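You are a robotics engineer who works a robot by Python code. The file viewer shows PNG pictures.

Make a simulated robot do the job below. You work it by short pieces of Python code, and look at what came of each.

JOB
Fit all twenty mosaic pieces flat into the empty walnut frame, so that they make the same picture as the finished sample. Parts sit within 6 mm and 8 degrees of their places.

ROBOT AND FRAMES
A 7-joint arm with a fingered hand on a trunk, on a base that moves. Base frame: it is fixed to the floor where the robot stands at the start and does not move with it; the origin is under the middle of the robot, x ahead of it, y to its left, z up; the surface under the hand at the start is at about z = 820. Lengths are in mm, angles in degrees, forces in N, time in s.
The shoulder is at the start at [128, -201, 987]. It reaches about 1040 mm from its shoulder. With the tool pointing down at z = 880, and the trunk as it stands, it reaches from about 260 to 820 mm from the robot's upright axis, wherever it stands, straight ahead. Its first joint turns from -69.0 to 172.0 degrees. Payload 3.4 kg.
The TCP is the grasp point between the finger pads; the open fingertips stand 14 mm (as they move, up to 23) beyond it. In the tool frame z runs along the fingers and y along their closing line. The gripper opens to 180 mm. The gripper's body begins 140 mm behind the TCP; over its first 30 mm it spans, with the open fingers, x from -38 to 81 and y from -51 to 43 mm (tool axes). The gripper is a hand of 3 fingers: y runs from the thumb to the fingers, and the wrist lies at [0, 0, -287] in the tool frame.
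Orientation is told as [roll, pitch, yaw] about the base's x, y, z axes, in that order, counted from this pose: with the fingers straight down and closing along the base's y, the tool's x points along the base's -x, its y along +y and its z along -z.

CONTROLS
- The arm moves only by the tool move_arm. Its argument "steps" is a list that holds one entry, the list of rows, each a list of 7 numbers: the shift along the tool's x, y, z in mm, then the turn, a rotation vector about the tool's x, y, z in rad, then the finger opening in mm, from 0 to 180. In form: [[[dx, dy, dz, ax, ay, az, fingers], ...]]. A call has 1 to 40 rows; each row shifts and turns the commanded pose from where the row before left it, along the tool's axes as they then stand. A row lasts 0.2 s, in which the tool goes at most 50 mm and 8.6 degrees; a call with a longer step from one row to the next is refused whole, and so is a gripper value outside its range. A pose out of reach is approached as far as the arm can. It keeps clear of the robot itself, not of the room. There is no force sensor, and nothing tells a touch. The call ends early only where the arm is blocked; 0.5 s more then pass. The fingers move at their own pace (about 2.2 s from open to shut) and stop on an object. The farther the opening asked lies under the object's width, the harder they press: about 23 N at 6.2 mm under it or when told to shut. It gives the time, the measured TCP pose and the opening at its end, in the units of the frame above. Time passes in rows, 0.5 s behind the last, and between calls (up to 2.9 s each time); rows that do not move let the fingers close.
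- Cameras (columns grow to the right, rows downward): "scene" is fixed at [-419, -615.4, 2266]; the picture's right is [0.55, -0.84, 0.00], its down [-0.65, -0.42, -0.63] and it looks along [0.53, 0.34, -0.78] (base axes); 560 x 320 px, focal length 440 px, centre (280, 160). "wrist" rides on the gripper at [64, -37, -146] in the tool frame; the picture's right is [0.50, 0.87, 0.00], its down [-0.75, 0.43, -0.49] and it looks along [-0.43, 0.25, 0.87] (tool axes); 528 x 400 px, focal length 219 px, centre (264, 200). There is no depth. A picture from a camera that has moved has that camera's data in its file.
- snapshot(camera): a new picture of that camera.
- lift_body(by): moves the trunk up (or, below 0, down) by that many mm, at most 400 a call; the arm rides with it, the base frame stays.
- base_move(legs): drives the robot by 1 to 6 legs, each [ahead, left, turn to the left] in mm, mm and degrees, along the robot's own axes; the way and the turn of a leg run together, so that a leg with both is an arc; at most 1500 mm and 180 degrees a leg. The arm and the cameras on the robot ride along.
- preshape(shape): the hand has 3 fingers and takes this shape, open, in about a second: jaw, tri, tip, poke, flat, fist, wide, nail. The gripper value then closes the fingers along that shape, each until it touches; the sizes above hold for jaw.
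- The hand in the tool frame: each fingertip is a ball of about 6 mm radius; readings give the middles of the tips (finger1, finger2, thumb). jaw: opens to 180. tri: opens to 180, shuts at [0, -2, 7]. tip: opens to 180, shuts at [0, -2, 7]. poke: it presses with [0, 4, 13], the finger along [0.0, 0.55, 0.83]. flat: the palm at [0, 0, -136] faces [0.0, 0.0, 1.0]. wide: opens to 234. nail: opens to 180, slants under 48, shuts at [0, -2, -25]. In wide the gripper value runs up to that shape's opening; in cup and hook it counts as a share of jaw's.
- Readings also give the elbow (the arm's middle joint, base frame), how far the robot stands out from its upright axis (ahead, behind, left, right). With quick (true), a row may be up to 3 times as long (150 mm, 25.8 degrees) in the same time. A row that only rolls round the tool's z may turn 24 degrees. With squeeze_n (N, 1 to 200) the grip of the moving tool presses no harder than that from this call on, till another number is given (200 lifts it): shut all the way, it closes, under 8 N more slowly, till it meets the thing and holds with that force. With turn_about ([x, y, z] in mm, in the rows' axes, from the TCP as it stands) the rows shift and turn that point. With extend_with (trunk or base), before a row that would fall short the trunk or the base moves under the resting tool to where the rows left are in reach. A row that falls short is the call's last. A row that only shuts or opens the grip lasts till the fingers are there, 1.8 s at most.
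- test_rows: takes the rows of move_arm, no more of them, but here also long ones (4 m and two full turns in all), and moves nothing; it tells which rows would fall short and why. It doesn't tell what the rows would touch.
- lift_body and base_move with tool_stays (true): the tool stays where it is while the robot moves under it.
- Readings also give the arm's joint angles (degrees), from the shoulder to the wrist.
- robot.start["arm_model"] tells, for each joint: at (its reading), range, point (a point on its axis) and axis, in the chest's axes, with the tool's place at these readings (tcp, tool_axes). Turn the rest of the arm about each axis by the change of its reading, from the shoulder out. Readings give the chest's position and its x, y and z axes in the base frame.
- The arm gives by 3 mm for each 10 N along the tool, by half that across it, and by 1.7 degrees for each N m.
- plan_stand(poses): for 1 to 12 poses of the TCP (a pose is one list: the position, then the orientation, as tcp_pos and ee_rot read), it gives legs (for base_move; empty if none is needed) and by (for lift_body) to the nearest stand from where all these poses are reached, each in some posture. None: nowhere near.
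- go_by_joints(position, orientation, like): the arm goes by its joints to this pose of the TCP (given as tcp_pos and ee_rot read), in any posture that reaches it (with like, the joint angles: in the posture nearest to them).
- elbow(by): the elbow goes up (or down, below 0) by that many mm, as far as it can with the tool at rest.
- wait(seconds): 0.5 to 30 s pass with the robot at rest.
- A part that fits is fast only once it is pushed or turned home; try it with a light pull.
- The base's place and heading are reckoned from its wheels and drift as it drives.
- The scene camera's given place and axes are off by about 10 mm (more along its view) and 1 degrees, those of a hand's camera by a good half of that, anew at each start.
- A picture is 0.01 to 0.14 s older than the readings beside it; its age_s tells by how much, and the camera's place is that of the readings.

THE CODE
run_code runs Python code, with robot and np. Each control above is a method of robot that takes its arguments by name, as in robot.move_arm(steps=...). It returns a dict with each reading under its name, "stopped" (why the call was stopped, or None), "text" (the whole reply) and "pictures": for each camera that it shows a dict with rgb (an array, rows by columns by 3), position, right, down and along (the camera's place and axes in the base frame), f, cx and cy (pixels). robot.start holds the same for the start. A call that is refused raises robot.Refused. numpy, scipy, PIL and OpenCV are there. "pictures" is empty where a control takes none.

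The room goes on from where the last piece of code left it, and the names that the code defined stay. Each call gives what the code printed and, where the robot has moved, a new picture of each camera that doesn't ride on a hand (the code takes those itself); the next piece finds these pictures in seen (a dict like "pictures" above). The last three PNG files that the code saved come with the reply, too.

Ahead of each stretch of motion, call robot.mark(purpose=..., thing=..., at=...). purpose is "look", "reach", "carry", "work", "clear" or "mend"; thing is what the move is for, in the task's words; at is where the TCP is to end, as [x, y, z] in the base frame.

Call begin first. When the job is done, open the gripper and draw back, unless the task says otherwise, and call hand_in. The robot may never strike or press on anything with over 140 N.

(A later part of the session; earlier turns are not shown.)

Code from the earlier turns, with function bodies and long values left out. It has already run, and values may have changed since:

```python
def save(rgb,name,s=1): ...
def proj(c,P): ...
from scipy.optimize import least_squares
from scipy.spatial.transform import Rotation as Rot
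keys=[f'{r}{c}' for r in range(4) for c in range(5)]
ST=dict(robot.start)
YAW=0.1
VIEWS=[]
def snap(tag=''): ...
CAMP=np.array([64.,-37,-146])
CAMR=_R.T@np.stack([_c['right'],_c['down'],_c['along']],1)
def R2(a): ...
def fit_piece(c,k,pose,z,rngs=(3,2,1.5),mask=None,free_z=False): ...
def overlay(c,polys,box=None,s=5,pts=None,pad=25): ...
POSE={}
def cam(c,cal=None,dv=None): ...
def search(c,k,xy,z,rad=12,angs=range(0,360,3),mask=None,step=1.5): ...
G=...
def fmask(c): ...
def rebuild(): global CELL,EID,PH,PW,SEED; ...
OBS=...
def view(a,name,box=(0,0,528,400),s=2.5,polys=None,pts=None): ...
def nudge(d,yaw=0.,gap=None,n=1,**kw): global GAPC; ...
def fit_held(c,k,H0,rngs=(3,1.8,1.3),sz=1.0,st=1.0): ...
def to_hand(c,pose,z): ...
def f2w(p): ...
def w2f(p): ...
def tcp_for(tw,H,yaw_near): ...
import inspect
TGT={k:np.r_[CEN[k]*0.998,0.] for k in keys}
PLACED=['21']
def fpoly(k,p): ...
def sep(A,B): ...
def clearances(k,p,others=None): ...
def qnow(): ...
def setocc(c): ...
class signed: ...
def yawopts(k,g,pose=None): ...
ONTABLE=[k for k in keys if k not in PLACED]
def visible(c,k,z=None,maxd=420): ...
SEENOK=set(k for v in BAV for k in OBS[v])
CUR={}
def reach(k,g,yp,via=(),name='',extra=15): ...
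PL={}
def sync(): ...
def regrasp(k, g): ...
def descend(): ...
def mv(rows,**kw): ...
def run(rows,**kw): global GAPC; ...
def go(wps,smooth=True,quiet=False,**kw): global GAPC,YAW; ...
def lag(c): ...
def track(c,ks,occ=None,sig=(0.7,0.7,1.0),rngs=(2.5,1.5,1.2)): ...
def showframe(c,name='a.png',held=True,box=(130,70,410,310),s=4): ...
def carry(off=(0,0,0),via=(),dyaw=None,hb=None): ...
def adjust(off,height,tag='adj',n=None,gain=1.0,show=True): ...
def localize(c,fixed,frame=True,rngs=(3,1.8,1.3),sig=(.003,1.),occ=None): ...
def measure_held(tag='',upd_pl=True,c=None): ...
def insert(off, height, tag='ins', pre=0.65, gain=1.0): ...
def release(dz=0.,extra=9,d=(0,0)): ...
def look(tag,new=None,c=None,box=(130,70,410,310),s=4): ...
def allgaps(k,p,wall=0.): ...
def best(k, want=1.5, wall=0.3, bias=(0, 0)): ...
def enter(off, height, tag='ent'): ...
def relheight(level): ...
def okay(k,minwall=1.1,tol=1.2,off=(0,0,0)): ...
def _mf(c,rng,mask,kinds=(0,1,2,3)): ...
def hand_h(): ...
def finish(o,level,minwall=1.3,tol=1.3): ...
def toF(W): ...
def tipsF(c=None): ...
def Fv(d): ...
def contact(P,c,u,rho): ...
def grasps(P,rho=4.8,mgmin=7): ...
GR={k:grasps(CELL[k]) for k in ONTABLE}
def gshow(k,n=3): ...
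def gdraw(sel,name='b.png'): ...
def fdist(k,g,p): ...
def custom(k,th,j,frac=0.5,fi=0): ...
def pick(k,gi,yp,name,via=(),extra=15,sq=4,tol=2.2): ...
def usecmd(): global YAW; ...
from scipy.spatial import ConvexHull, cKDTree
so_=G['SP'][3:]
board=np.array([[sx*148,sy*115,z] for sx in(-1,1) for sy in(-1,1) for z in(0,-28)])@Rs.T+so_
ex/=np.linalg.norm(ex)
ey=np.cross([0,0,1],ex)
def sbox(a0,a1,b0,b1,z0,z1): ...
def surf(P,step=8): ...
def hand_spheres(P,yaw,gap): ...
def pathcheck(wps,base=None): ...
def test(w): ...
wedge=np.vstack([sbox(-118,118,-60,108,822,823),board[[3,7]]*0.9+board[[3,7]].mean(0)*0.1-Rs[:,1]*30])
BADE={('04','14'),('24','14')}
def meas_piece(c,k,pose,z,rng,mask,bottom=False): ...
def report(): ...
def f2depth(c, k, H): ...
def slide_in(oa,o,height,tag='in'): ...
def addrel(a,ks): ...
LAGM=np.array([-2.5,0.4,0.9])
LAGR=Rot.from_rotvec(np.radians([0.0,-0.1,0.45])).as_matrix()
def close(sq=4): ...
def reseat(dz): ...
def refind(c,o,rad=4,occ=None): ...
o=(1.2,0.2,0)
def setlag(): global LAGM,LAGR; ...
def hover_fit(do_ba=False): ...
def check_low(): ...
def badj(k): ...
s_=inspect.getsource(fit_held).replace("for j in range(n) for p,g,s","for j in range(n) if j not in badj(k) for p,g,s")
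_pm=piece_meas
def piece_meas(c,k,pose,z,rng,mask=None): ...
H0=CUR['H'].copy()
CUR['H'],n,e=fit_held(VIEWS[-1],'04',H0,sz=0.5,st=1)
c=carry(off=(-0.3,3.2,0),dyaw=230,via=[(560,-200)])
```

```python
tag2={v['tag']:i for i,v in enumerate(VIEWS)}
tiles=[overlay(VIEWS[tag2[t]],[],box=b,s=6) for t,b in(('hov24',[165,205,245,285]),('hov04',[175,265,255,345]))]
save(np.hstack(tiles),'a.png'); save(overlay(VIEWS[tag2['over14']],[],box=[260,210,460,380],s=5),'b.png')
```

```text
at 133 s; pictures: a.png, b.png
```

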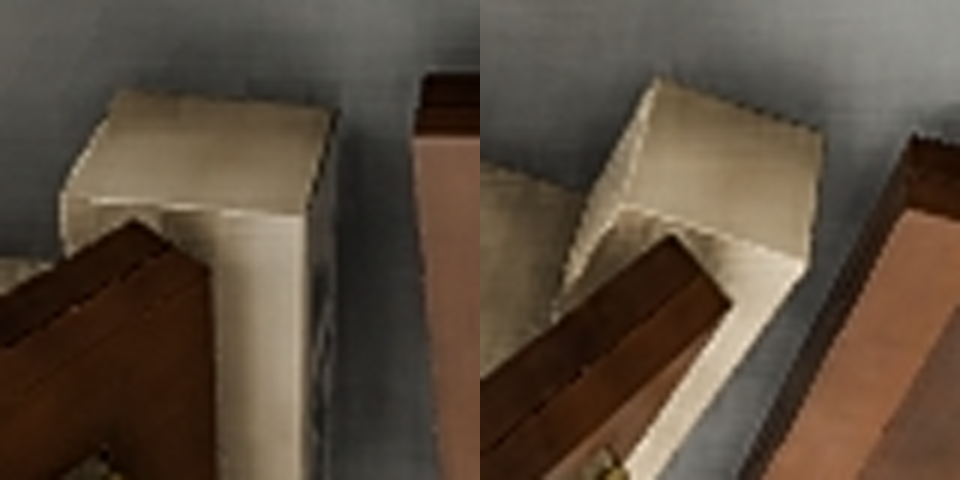

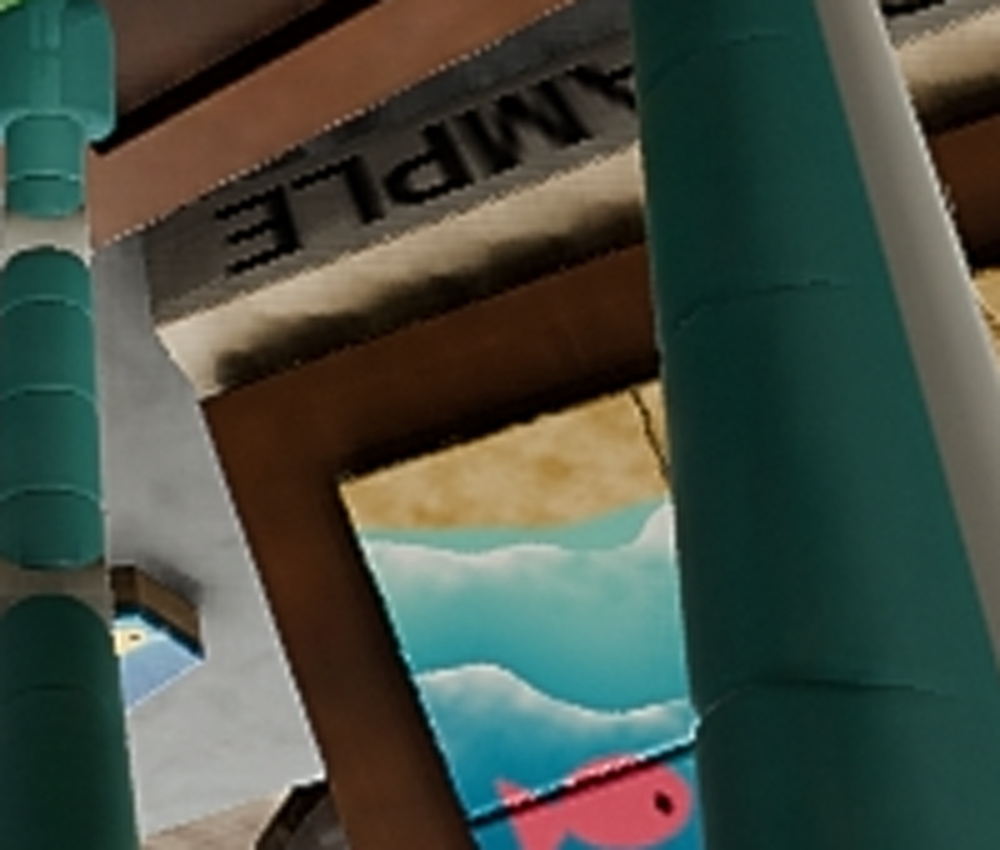

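```python
def tri(obs):
    s=least_squares(lambda X:np.concatenate([proj(cam(VIEWS[tag2[t]]),X)-p for t,p in obs]),[640,-120,850.]); return s.x,s.fun.round(1)
X,r=tri([('hov24',np.array([305,215])/6+[165,205]),('hov04',np.array([808-480,265])/6+[175,265]),('over14',np.array([157,327])/5+[260,210])]); print(X.round(1),r,((X-so_)@np.c_[ex,ey]).round(1))
X2,r=tri([('hov24',np.array([208,268])/6+[165,205]),('hov04',np.array([733-480,303])/6+[175,265]),('over14',np.array([201,403])/5+[260,210])]); print(X2.round(1),r,((X2-so_)@np.c_[ex,ey]).round(1))
b0=((X-so_)@ey); ledge=sbox(-153,153,b0,-28,822,X[2]); OBST=cKDTree(np.vstack([surf(board,4),surf(ledge,4),surf(wedge)]))
tw=f2w(TGT['04']+[-0.3,3.2,0]); tp_,ty=tcp_for(tw,CUR['H'],230)
for z,gp_ in((870,50),(863,50),(863,58)):
    Hh=np.array(hand_spheres(np.r_[tp_,z],ty,gp_)); d=OBST.query(Hh[:,:3])[0]-Hh[:,3]; print(z,gp_,d.round(0))
```

```text
[ 633.  -127.6  851.5] [ 0.2  0.6 -0.1 -0.6 -0.2  0.1] [149.7 -70.9]
[ 646.2 -128.4  862.5] [ 0.1  0.3 -0.2 -0.2 -0.2 -0. ] [147.  -57.9]
870 50 [ 55.  51.  65.  80.  94. 108. 123.  34.  23.  28.  36.  47.  72. 100.  86.  91. 111. 128. 141. 150. 154. 132. 147. 101. 134. 161.]
863 50 [ 55.  49.  62.  77.  90. 104. 119.  33.  20.  24.  32.  43.  68.  96.  86.  90. 108. 125. 137. 146. 150. 128. 143.  97. 130. 157.]
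863 58 [ 54.  50.  63.  77.  90. 104. 119.  29.  17.  21.  31.  42.  68.  96.  90.  93. 112. 127. 138. 146. 150. 128. 143.  97. 130. 157.]
at 133 s; pictures: none, as the robot has not moved
```

```python
c=carry(off=(-0.3,3.2,0),dyaw=230,via=[(560,-200)])
```

```text
sample clearance hand (27, 8, [578.0, -85.0, 870.0, 231.0]) forearm 154
rows 24 err [ 2.4 -0.6  0.6] -0.3 t 137.9 gap 49.1 q [128.3, 36.3, -87.0, 96.2, -75.0, 101.4, -79.0]
over loc (70, 0.52, 0, array([ 0.06,  0.04,  0.09,  0.52, -0.73,  1.14])) lag [-2.3   0.1   1.31] [0.05 0.21 0.35] 
  H [-2.37  0.52 -4.24 31.95  0.24 -1.01] dH [-0.4  0.2 -0.   0.6] 28 0.09 
  off nominal [0.06 5.8  0.57] height 17.9 clear {'14': 4.67, 'R': 1.1, 'T': -4.61} 
  nbr change {'14': ([-0.8, -0.6, 0.2], 7)}
at 138 s; pictures: scene, a.png
```

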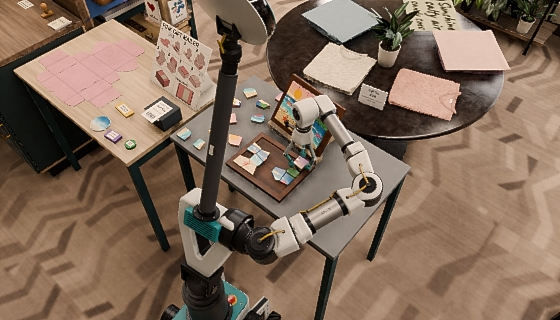

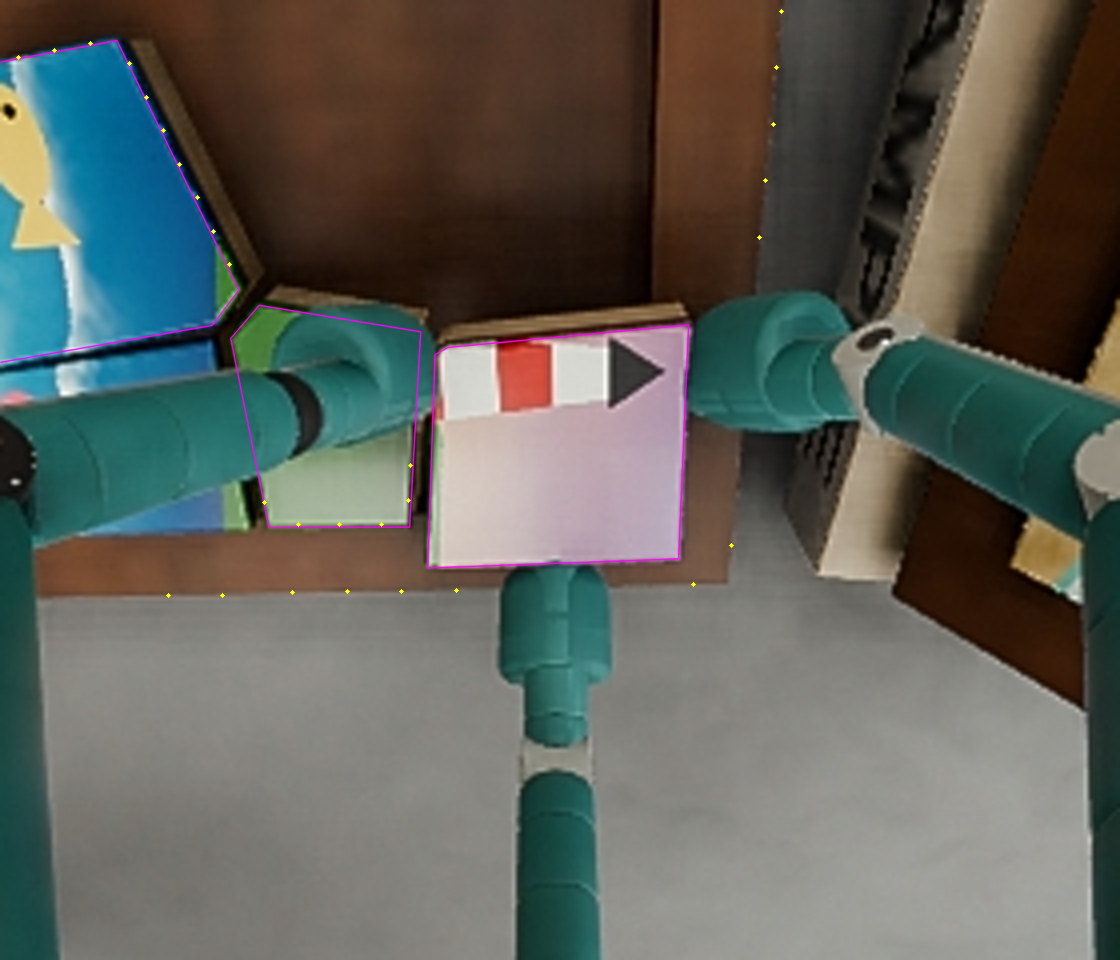

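```python
o=(-0.3,-0.8,0); c=slide_in((-0.2,4.6,0),o,relheight(2)+0.1)
```

```text
t 139.3 tcp [574.0, -83.4, 863.3] gap 49.2 tips [[28.3, 16.7, 6.7], [-23.4, 14.3, 6.9], [0.5, -30.9, 7.2]] 
in loc (69, 0.49, 0, array([ 0.09,  0.07,  0.07, -0.5 , -1.25,  0.23])) lag [-1.76  0.06  0.91] [0.13 0.28 0.42] 
  H [-2.43  0.66 -4.24 32.27  0.71 -1.04] dH [-0.1  0.1 -0.   0.3] 28 0.1 
  off nominal [-0.37 -0.05  0.39] height 11.0 clear {'14': -1.14, 'R': 1.62, 'T': 1.31} 
  nbr change {'14': ([-0.7, -0.6, 0.1], 6)}
  cmd [-6.51  1.25 -6.48] got [-5.93  1.29 -6.89]
at 139 s; pictures: scene, a.png
```

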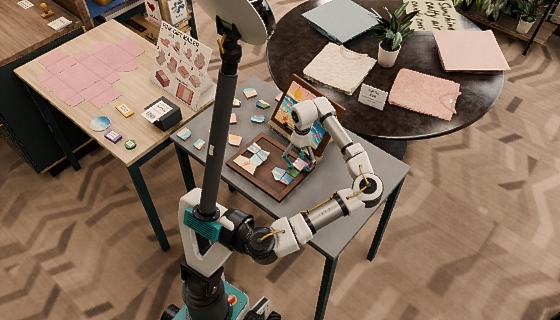

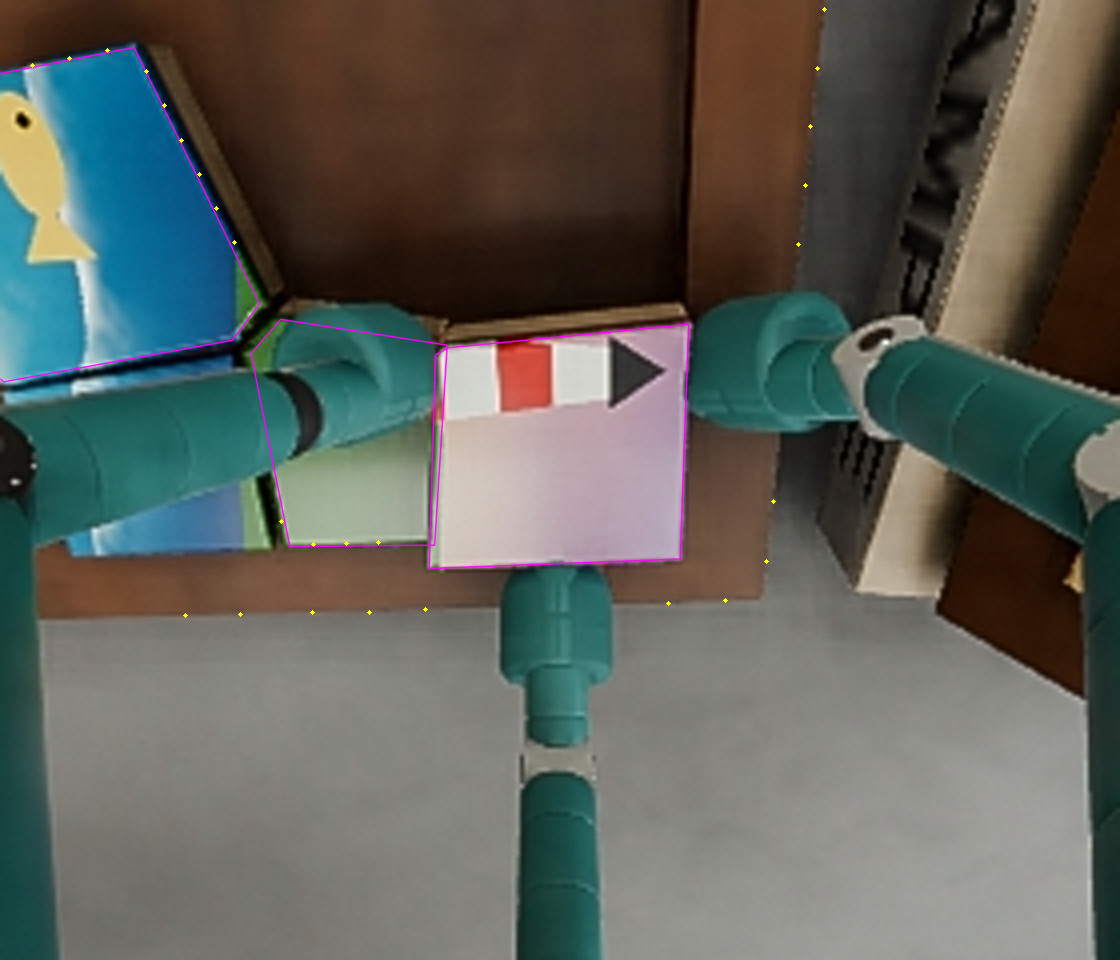

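```python
PL['14']=TGT['14']+[0.4,0.0,-1]; sync(); CUR['p']=CUR['p']+[0,-0.9,0]
c=release(0,d=(0,-1.0),extra=8)
```

```text
t 140.4 tcp [573.2, -83.3, 863.0] gap 56.9 tips [[29.6, 17.6, 8.6], [-28.4, 17.6, 6.6], [0.2, -34.3, 6.7]] 
rel04 loc (72, 0.56, 0, array([ 0.11,  0.08,  0.11, -0.13, -0.47, -0.31])) lag [-1.92  0.34  0.69] [0.12 0.31 0.54]
  flat check: top -0.35 tilt [ 1.1 -0.6] 27 0.08
   14 off [-0.35 -0.95  0.78] change [-0.7 -1.   1.8] (11, 3) 0.13 
   04 off [-1.56 -0.64  1.52] change [-0. -0.  0.] (19, 3) 0.1 
  clear {'14': 1.38, 'R': 2.27, 'T': 1.45}
drop shift [-1.19  0.31  1.14] in hand [-1.17 -0.36]
at 140 s; pictures: scene, a.png
```

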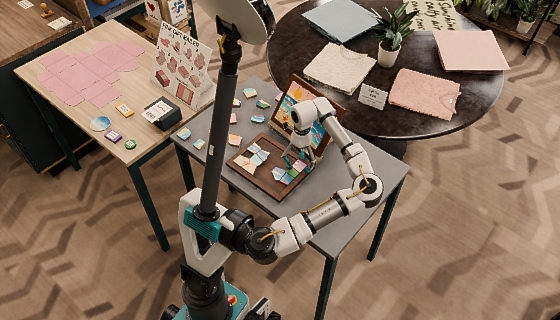

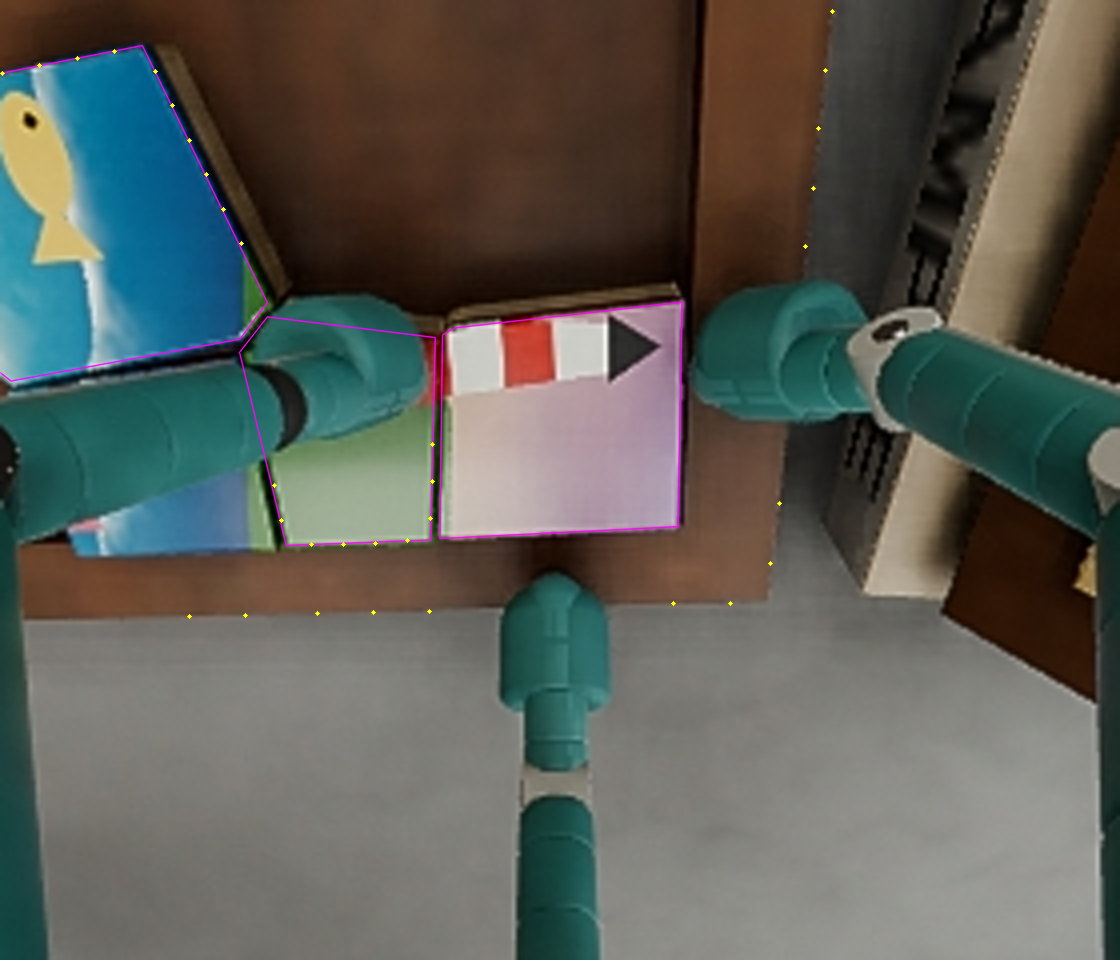

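```python
setlag(); c=pick('32',0,203.7,'purple ball, bottom row column 3',via=[(570,-200)])
```

```text
sample clearance hand (22, 8, [573.0, -84.0, 863.0, 231.0]) forearm 168
rows 10 err [-4.3  2.1  0.5] -0.3 t 142.9 gap 58.6 q [128.6, 63.5, -87.8, 84.3, -84.4, 108.3, -91.6]
32 search [1. 0. 0.] [1.  0.6]
no other marks
low: offset in hand [ 1.16 -1.3  -0.99 -0.09] z by readings -0.51 34 0.12
t 146.0 tcp [628.6, -380.6, 840.9] gap 40.2 tips [[21.4, 12.8, 6.8], [-22.2, 12.6, 7.6], [-0.5, -27.5, 6.9]] 
held [   3.59    1.88   -6.25 -184.24   -0.46   -0.63] vs plan [ 1.3  -0.5  -1.75  1.76 -0.46 -0.63] 32 0.18 f2 depth px 2.8
at 146 s; pictures: scene, a.png, g.png
```

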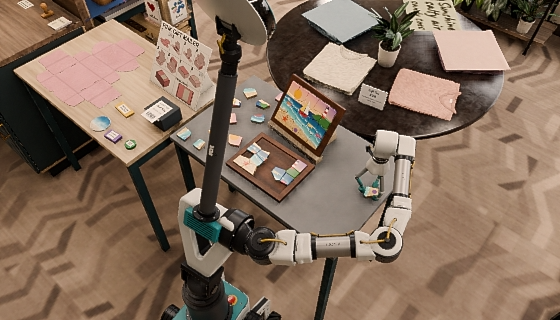

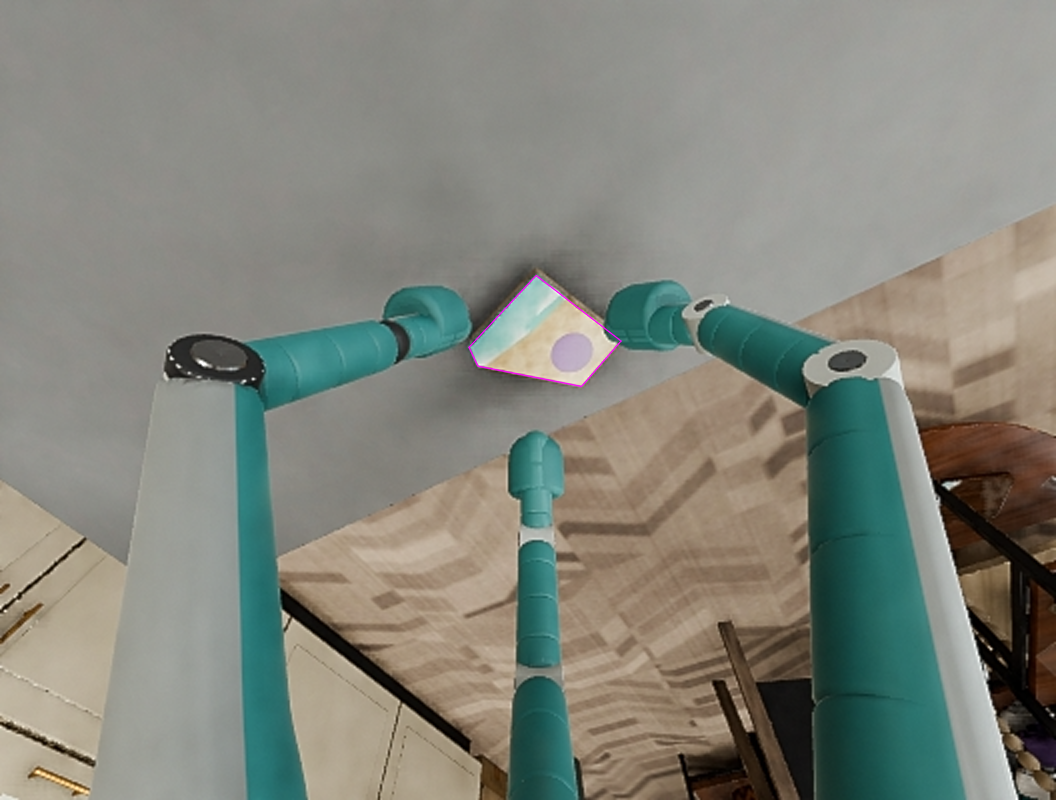

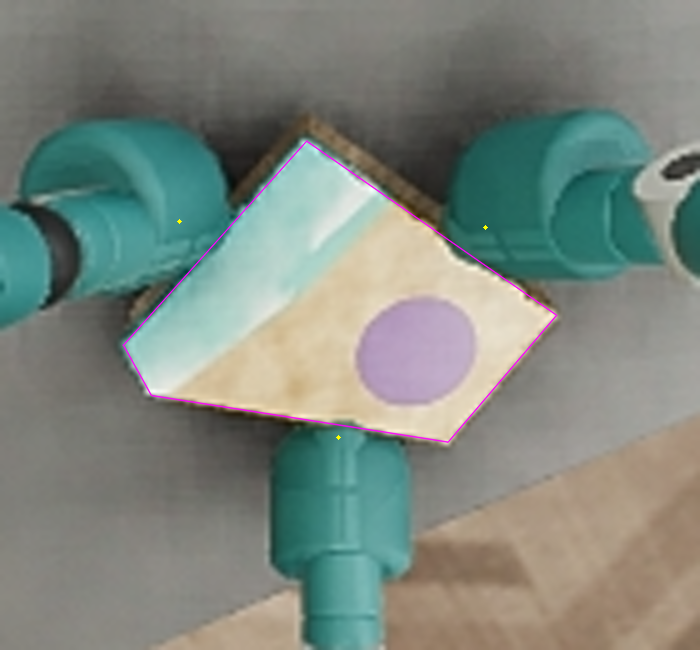

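```python
H0=CUR['H'].copy(); H0[2]=-4.8; CUR['H'],n,e=fit_held(VIEWS[-1],'32',H0,sz=0.3,st=1); print(CUR['H'].round(2))
print('hole 22 now',clearances('22',TGT['22']))
for x in (10,12,14): print(x,clearances('32',TGT['32']+[x,42,0]))
```

```text
[   3.25    1.66   -5.39 -184.34   -1.02   -0.06]
hole 22 now {'21': 0.21, '11': 1.61, '23': -0.34}
10 {'23': 2.53}
12 {'23': 0.55}
14 {'23': -1.43}
at 146 s; pictures: none, as the robot has not moved
```

```python
print({k:(PL[k]-TGT[k]).round(1).tolist() for k in PLACED})
c=carry(off=(8.5,42,0),dyaw=88,via=[(545,-200)])
print(clearances('22',TGT['22']),{k:(PL[k]-TGT[k]).round(1).tolist() for k in PLACED})
```

```text
{'21': [0.8, -0.5, -1.6], '30': [-0.2, 0.4, -1.0], '31': [0.7, -0.1, -0.2], '24': [0.6, -1.3, -1.0], '14': [-0.3, -1.0, 0.8], '10': [-1.0, 0.6, -0.1], '11': [-0.2, 0.1, -1.1], '23': [-1.0, -0.2, 1.7], '04': [-1.6, -0.6, 1.5]}
sample clearance hand (70, 15, [539.0, -169.0, 895.0, 140.0]) forearm 195
rows 20 err [ 3.2  0.5 -2. ] -0.2 t 150.5 gap 40.5 q [139.2, 23.9, -96.6, 102.9, -65.0, 89.5, 80.8]
over loc (182, 0.43, 0, array([-0.12, -0.09,  0.05,  0.06,  0.39,  1.19])) lag [-3.34  0.8   0.48] [-0.04 -0.22  0.57] 
  H [   3.73    2.68   -5.89 -185.08   -0.1     0.81] dH [ 0.5  1.  -0.5 -0.7] 32 0.18 
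  off nominal [ 6.23 43.08 -0.72] height 15.3 clear {'23': 5.91} 
  nbr change {'21': ([-0.2, -0.2, 0.4], 10), '23': ([0.2, -0.2, 0.4], 29)}
{'21': 0.53, '11': 1.61, '23': -0.34} {'21': [0.6, -0.7, -1.1], '30': [-0.2, 0.4, -1.0], '31': [0.7, -0.1, -0.2], '24': [0.6, -1.3, -1.0], '14': [-0.3, -1.0, 0.8], '10': [-1.0, 0.6, -0.1], '11': [-0.2, 0.1, -1.1], '23': [-0.9, -0.4, 2.1], '04': [-1.6, -0.6, 1.5]}
at 151 s; pictures: scene, a.png
```

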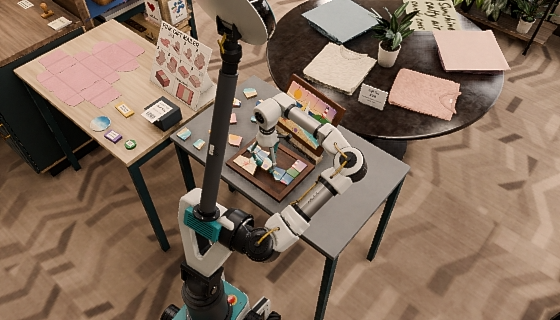

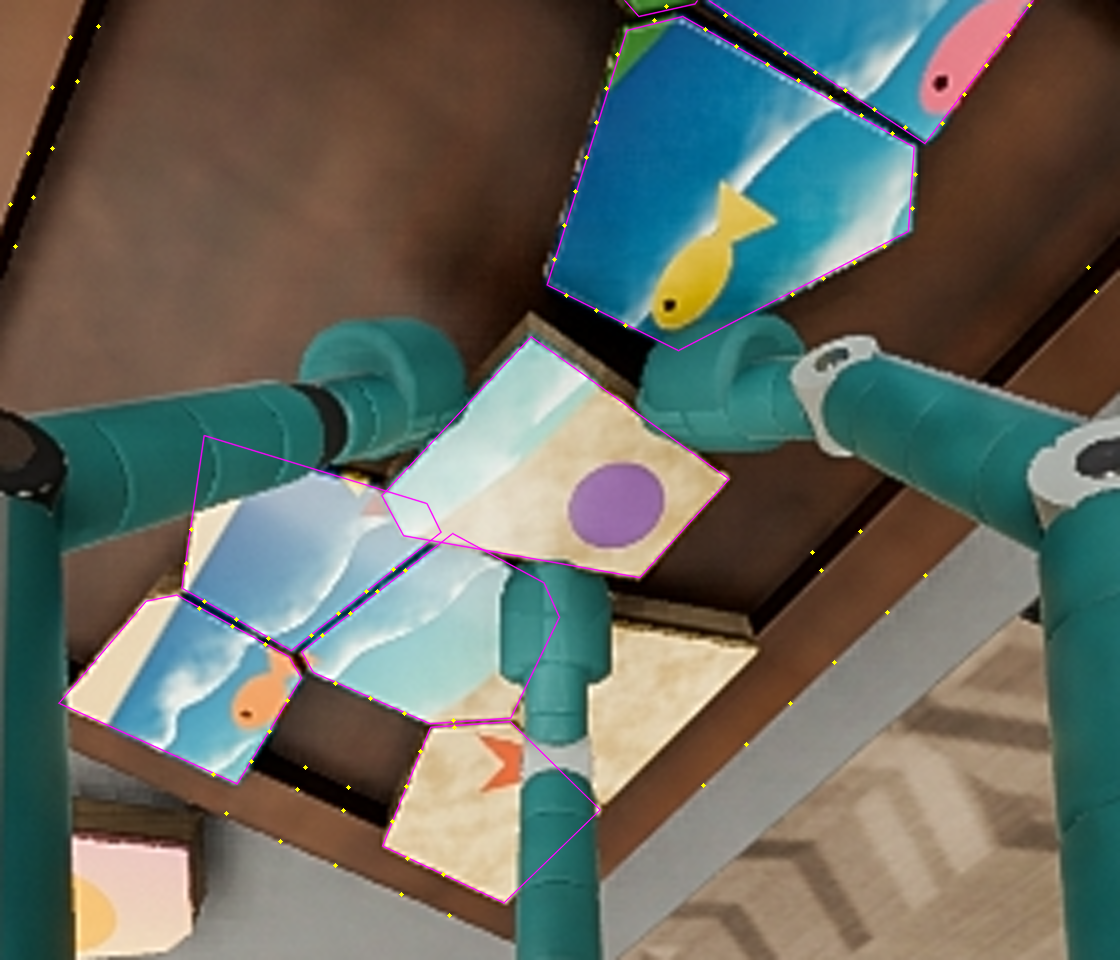

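```python
from scipy.optimize import brentq
def touch_x(k,o,v,lo,hi): return brentq(lambda x:sep(fpoly(k,TGT[k]+[x,v,0]),fpoly(o,PL[o])),lo,hi)
x1=touch_x('32','23',37,5,20); x2=touch_x('32','21',19,-5,12); print(x1,x2,clearances('32',TGT['32']+[x2-1.3,19,0]),clearances('32',TGT['32']+[3.5,2,0]))
def route(pts,height):
    k=CUR['k']; a=CUR['p']-TGT[k]; dz=height-CUR['hb']; rows=nudge([0,0,dz],-a[2],n=max(1,int(np.ceil(abs(dz)/3)))); a=a[:2]+R2(-G['F'][2])@((R2(YAW-a[2])-R2(YAW))@CUR['H'][:2])
    for p in pts:
        d=np.array(p[:2],float)-a; rows+=nudge(Fv(d),n=max(1,int(np.ceil(np.linalg.norm(d)/7))))+nudge([0,0,0])*(p[2] if len(p)>2 else 0); a=np.array(p[:2],float)
    return rows
rows=route([(x1+2.5,37,2),(x2+3,21),(x2-1.3,19,2),(x2+2.5,12),(3.5,2.2)],relheight(2)+0.2); print(len(rows))
robot.mark(purpose='work',thing='widen the gap between the placed pieces with the held piece',at=[float(v) for v in ST['tcp_pos']])
run(rows); c=measure_held('wid',upd_pl=False)
for o in('23','21'): refind(c,o,3,c['occ'])
c=measure_held('wid2',c=c); showframe(c); print('hole 22',clearances('22',TGT['22']))
```

```text
13.239608535485484 4.6107347924827575 {'21': -1.3} {'21': 2.09, '31': 4.75, 'B': 3.41}
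16
t 154.2 tcp [462.3, 32.1, 863.6] gap 38.7 tips [[21.6, 13.4, 7.3], [-22.9, 14.1, 7.4], [-0.1, -25.7, 7.8]] 
wid loc (159, 0.4, 0, array([-0.1 , -0.09, -0.04, -0.16,  0.61,  0.13])) lag [-2.77  0.79 -0.58] [ 0.12 -0.24  0.28] 
  H [   3.5     2.8    -6.5  -184.01    0.87    0.62] dH [-0.2  0.1 -0.6  1.1] 32 0.15 
  off nominal [3.85 2.55 0.78] height 8.1 clear {'21': 2.0, '31': 4.94, 'B': 3.86} 
  nbr change {'21': ([-1.0, 0.6, 1.1], 12), '31': ([-0.1, 0.0, -0.1], 9), '23': ([1.6, -0.1, -0.9], 43)}
refound 23 [ 0.72 -0.51  1.2 ] [1.   0.87]
refound 21 [-0.46 -0.05 -0.49] [0.82 0.8 ]
wid2 loc (172, 0.31, 0, array([-0.07, -0.1 , -0.06, -0.25,  0.47,  0.07])) lag [-2.81  0.73 -0.62] [ 0.15 -0.25  0.26] 
  H [   3.67    2.9    -6.95 -183.93    1.34    0.24] dH [ 0.2  0.1 -0.4  0.1] 32 0.13 
  off nominal [3.7  2.36 0.85] height 7.7 clear {'21': 3.27, '31': 4.7, 'B': 3.66} 
  nbr change {'21': ([0.1, -0.0, 0.5], 12), '31': ([-0.1, 0.0, -0.1], 9), '23': ([0.1, -0.0, -0.0], 43)}
hole 22 {'21': 1.73, '11': 1.61, '23': 1.56}
at 154 s; pictures: scene, a.png
```

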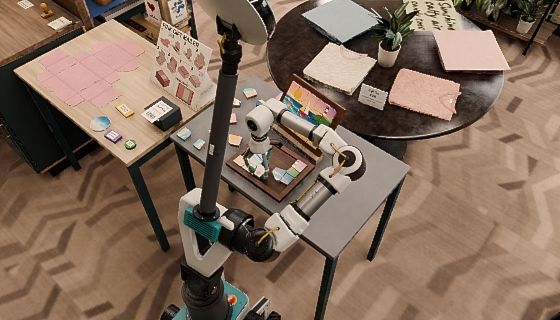

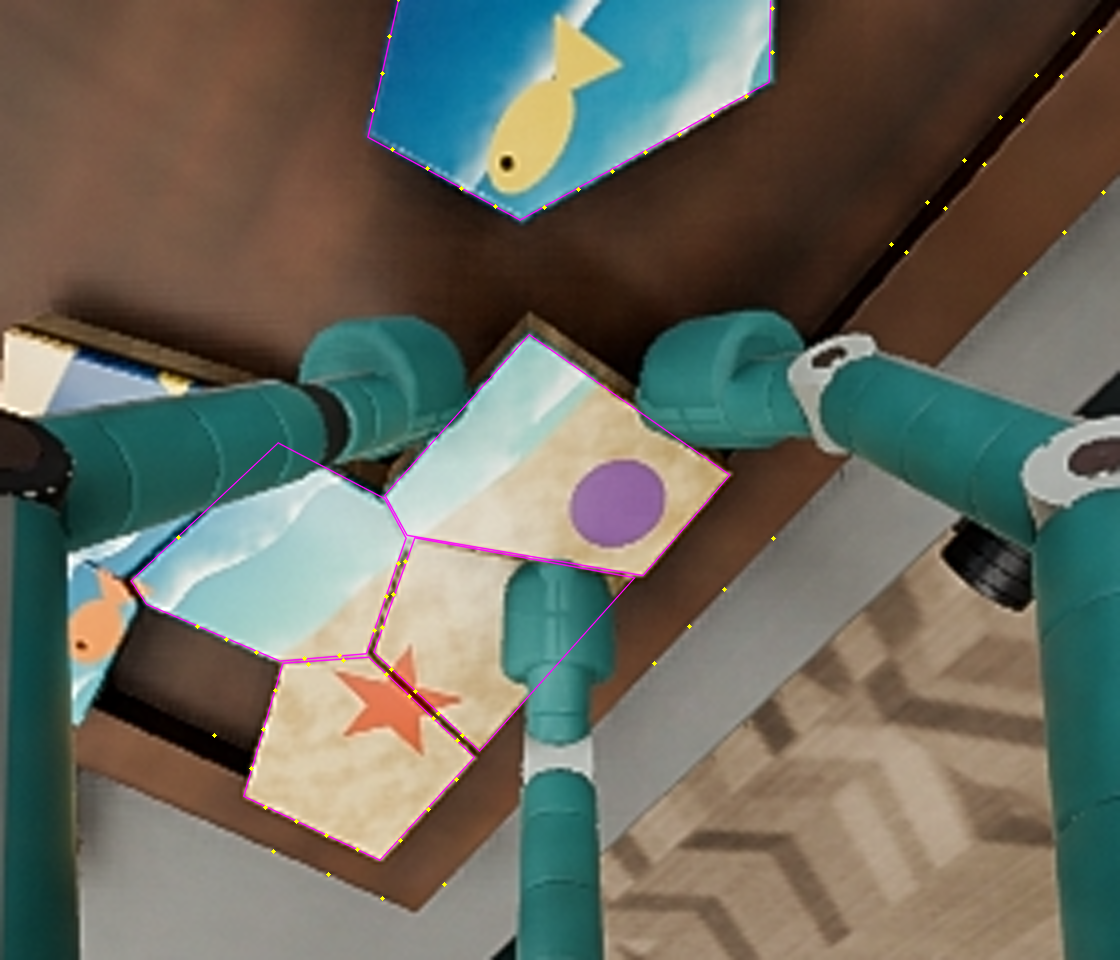

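```python
CUR['H'][2]=-6.0
robot.mark(purpose='carry',thing='mosaic piece (%s)'%CUR['name'],at=[float(v) for v in np.array(ST['tcp_pos'])+Fv([-3.7,-1,0.8])])
o=(0.0,1.3,0); c=adjust(o,CUR['hb']+0.8,gain=0.9); c=finish(o,2,minwall=2.2,tol=1.1)
```

```text
t 154.7 tcp [463.2, 34.1, 863.8] gap 38.7 tips [[21.6, 13.4, 7.3], [-22.9, 14.1, 7.4], [-0.1, -25.7, 7.8]] 
adj loc (170, 0.31, 0, array([-0.03, -0.09, -0.04, -0.01,  1.03, -0.48])) lag [-2.93  0.4  -0.47] [ 0.18 -0.15  0.64] 
  H [   3.68    2.86   -6.79 -184.61    1.13    0.88] dH [ 0.  -0.  -0.8 -0.7] 32 0.18 
  off nominal [ 0.79  1.36 -0.22] height 8.7 clear {'21': 1.56, '31': 2.06, 'B': 2.69} 
  nbr change {'21': ([-0.1, -0.0, 0.3], 12), '31': ([0.0, 0.0, -0.1], 8), '23': ([0.1, -0.1, -0.0], 43)}
  cmd [-0.62  3.77  0.8 ] got [-0.67  3.07  0.95]
tcp over support 15.6
t 155.8 tcp [463.3, 34.1, 863.9] gap 47.0 tips [[25.5, 14.7, 6.1], [-26.7, 16.0, 6.6], [-0.5, -30.2, 6.8]] 
rel32 loc (177, 0.31, 0, array([-0.01, -0.09, -0.06,  0.02,  0.96, -0.53])) lag [-2.77  0.42 -0.36] [ 0.23 -0.16  0.55]
  flat check: top -1.5 tilt [ 0.5 -1.1] 32 0.08
   24 off [ 0.93 -1.31  0.41] change [0.3 0.  1.5] (19, 2) 0.1 NOT USED
   14 off [ 0.57 -0.53  0.54] change [ 0.9  0.4 -0.2] (5, 3) 0.06 NOT USED
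   32 off [ 1.8   2.18 -2.27] change [-0.  0. -0.] (19, 5) 0.11 
  clear {'21': 1.93, '31': 2.58, 'B': 2.8}
drop shift [ 1.01  0.82 -2.04] in hand [-1.07 -0.75]
at 156 s; pictures: scene, a.png
```

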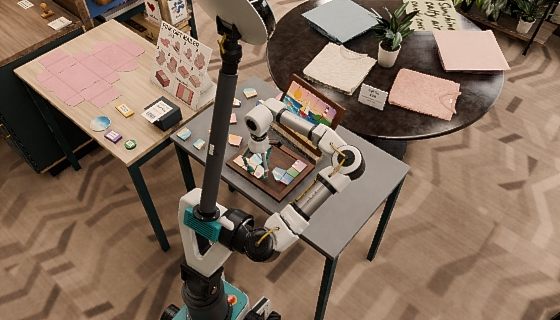

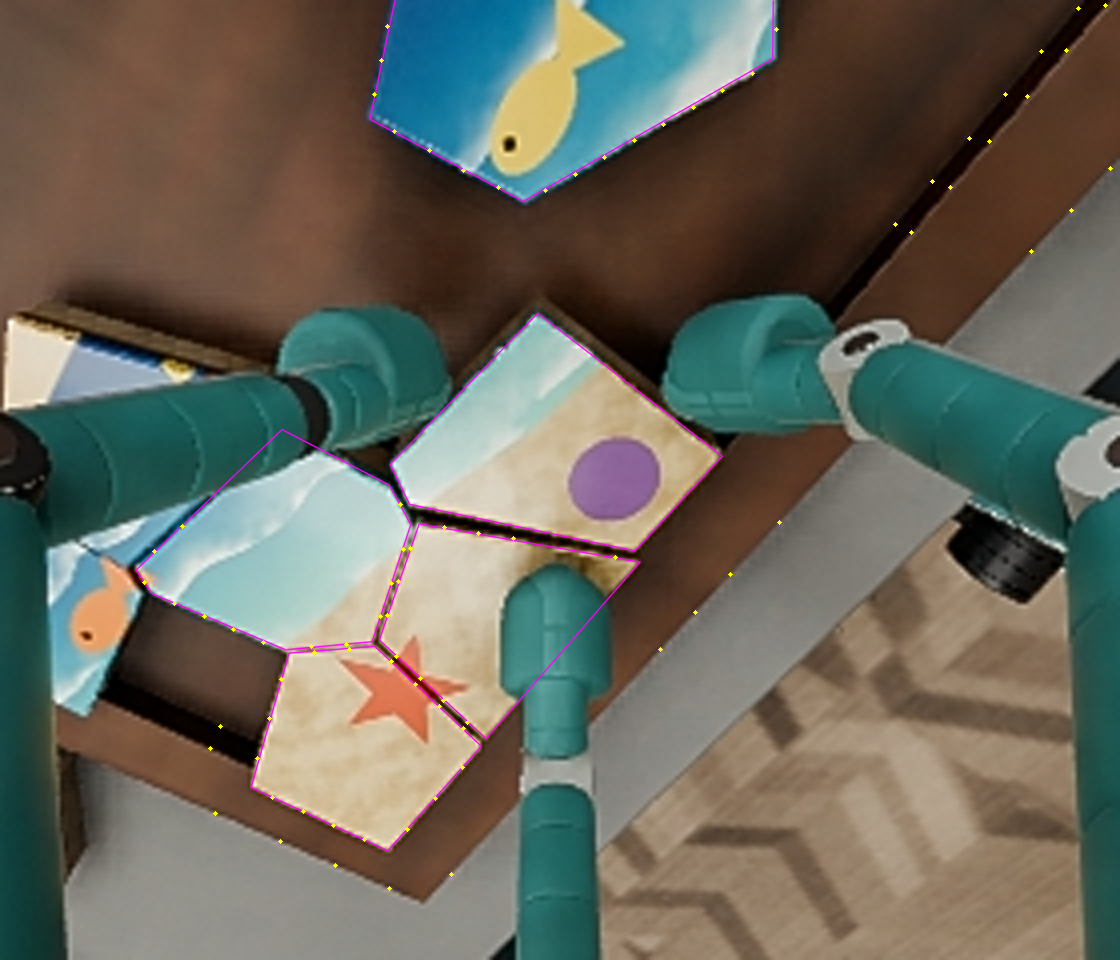

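```python
t=tipsF(); print(t.round(1),hand_h()-G['zq'])
robot.mark(purpose='mend',thing='mosaic piece (%s)'%CUR['name'],at=[float(v) for v in np.array(ST['tcp_pos'])+Fv([-1-t[1,0]-2.2,-60-t[1,1]-3.4,-4])])
dz=G['zq']+6-1.6-t[1,2]; print(dz)
run(nudge(Fv([-1-t[1,0],-60-t[1,1],1.0]),n=3)+nudge([0,0,0])+nudge([0,0,dz-1.0],n=2)+nudge([0,0,0])+nudge(Fv([-2.2,-3.4]),n=2)+nudge([0,0,0])+nudge([0,0,5]))
c=snap('drag32'); setocc(c); localize(c,[o+'p' for o in('21','30','23')],rngs=(4,2.5,1.4)); refind(c,'32',4); c=look('drag32',c=c); print('hole 22',clearances('22',TGT['22']),clearances('32',PL['32']))
```

```text
[[ 25.2 -72.3 857.8]
 [-26.7 -77.5 857.4]
 [ -4.1 -29.5 857.5]] 15.722920975325678
-4.658528552492157
t 158.5 tcp [472.4, 10.3, 866.8] gap 47.1 tips [[25.5, 14.7, 6.1], [-26.6, 15.9, 7.6], [-0.5, -30.2, 6.8]] 
refound 32 [ 1.86  2.09 -1.96] [1.   0.79]
drag32 loc (207, 0.37, 0, array([ 0.06, -0.14, -0.03, -0.2 ,  0.58, -0.15])) lag [-3.73  0.97  0.99] [ 0.19 -0.15  0.57]
   21 off [-0.81 -0.42 -0.95] change [-0.4 -0.3 -1.1] (19, 6) 0.14 
   24 off [ 0.86 -1.35  0.43] change [ 0.3 -0.   1.5] (26, 3) 0.14 
   14 off [ 0.47 -0.77  0.15] change [ 0.8  0.2 -0.6] (24, 4) 0.18 
   11 off [-1.18  0.17 -1.61] change [-1.   0.  -0.5] (8, 3) 0.06 
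hole 22 {'21': 1.96, '11': 2.46, '23': 1.64, '32': -1.76} {'21': 2.04, '31': 2.77, 'B': 2.77}
at 158 s; pictures: scene, a.png
```

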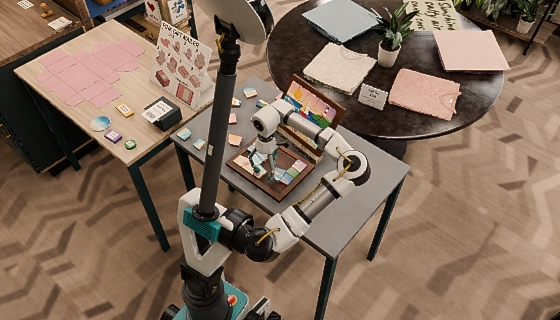

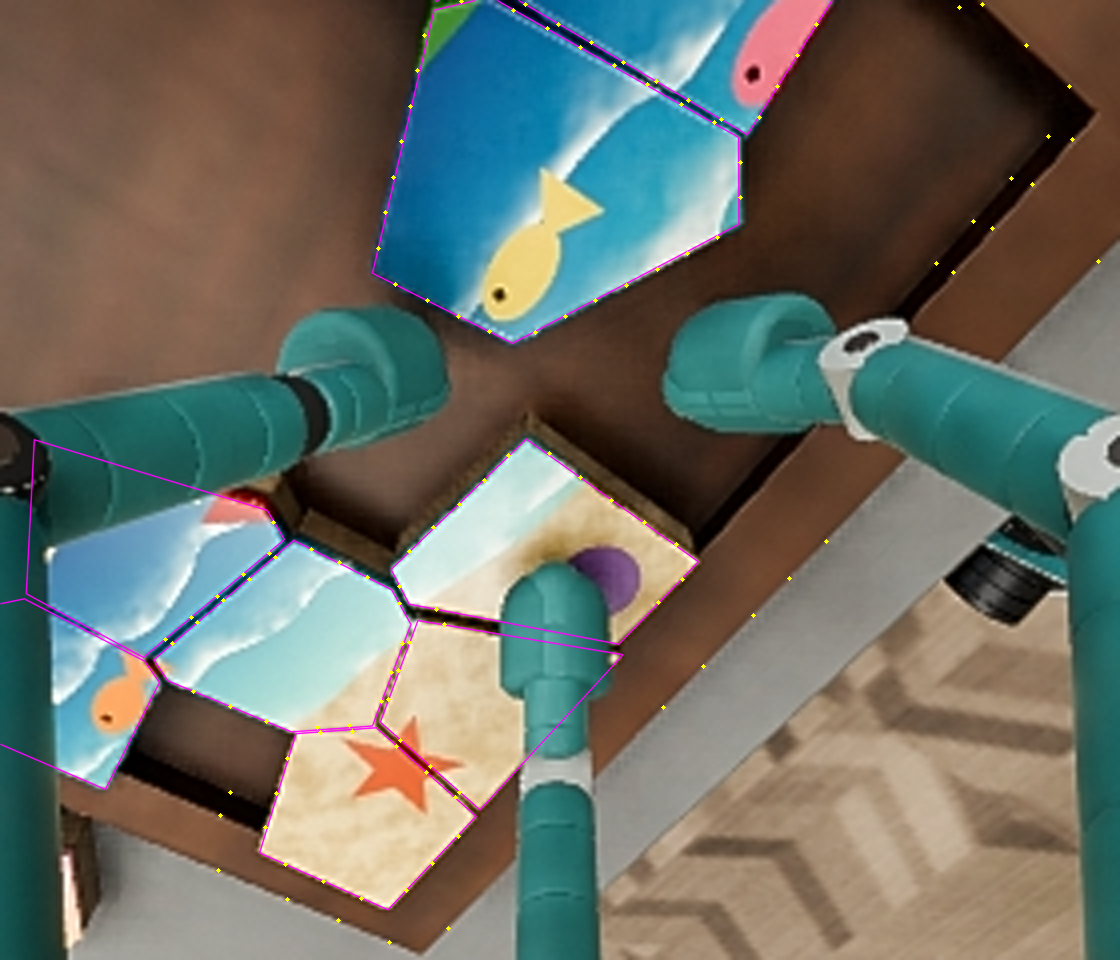

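```python
print(tipsF().round(1),hand_h()-G['zq'])
run(nudge(Fv([2,3,-6.5]),n=2)); c=look('press32',box=(200,150,340,280),s=6); print(tipsF().round(1),hand_h()-G['zq'])
```

```text
[[ 48.4 -59.4 859.5]
 [ -3.4 -64.5 858.1]
 [ 19.1 -16.6 859.2]] 17.458386124537583
t 159.5 tcp [473.0, 8.5, 861.0] gap 47.6 tips [[25.5, 14.7, 6.1], [-26.9, 16.4, 6.6], [-0.5, -30.2, 6.8]] 
press32 loc (214, 0.31, 0, array([-0.03, -0.01, -0.09, -0.57,  0.85, -0.36])) lag [-4.71  1.75  3.24] [0.59 0.04 0.59]
[[ 49.8 -57.5 855.2]
 [ -2.3 -63.1 855.1]
 [ 20.5 -14.7 854.9]] 13.222343905538082
at 159 s; pictures: scene, a.png
```

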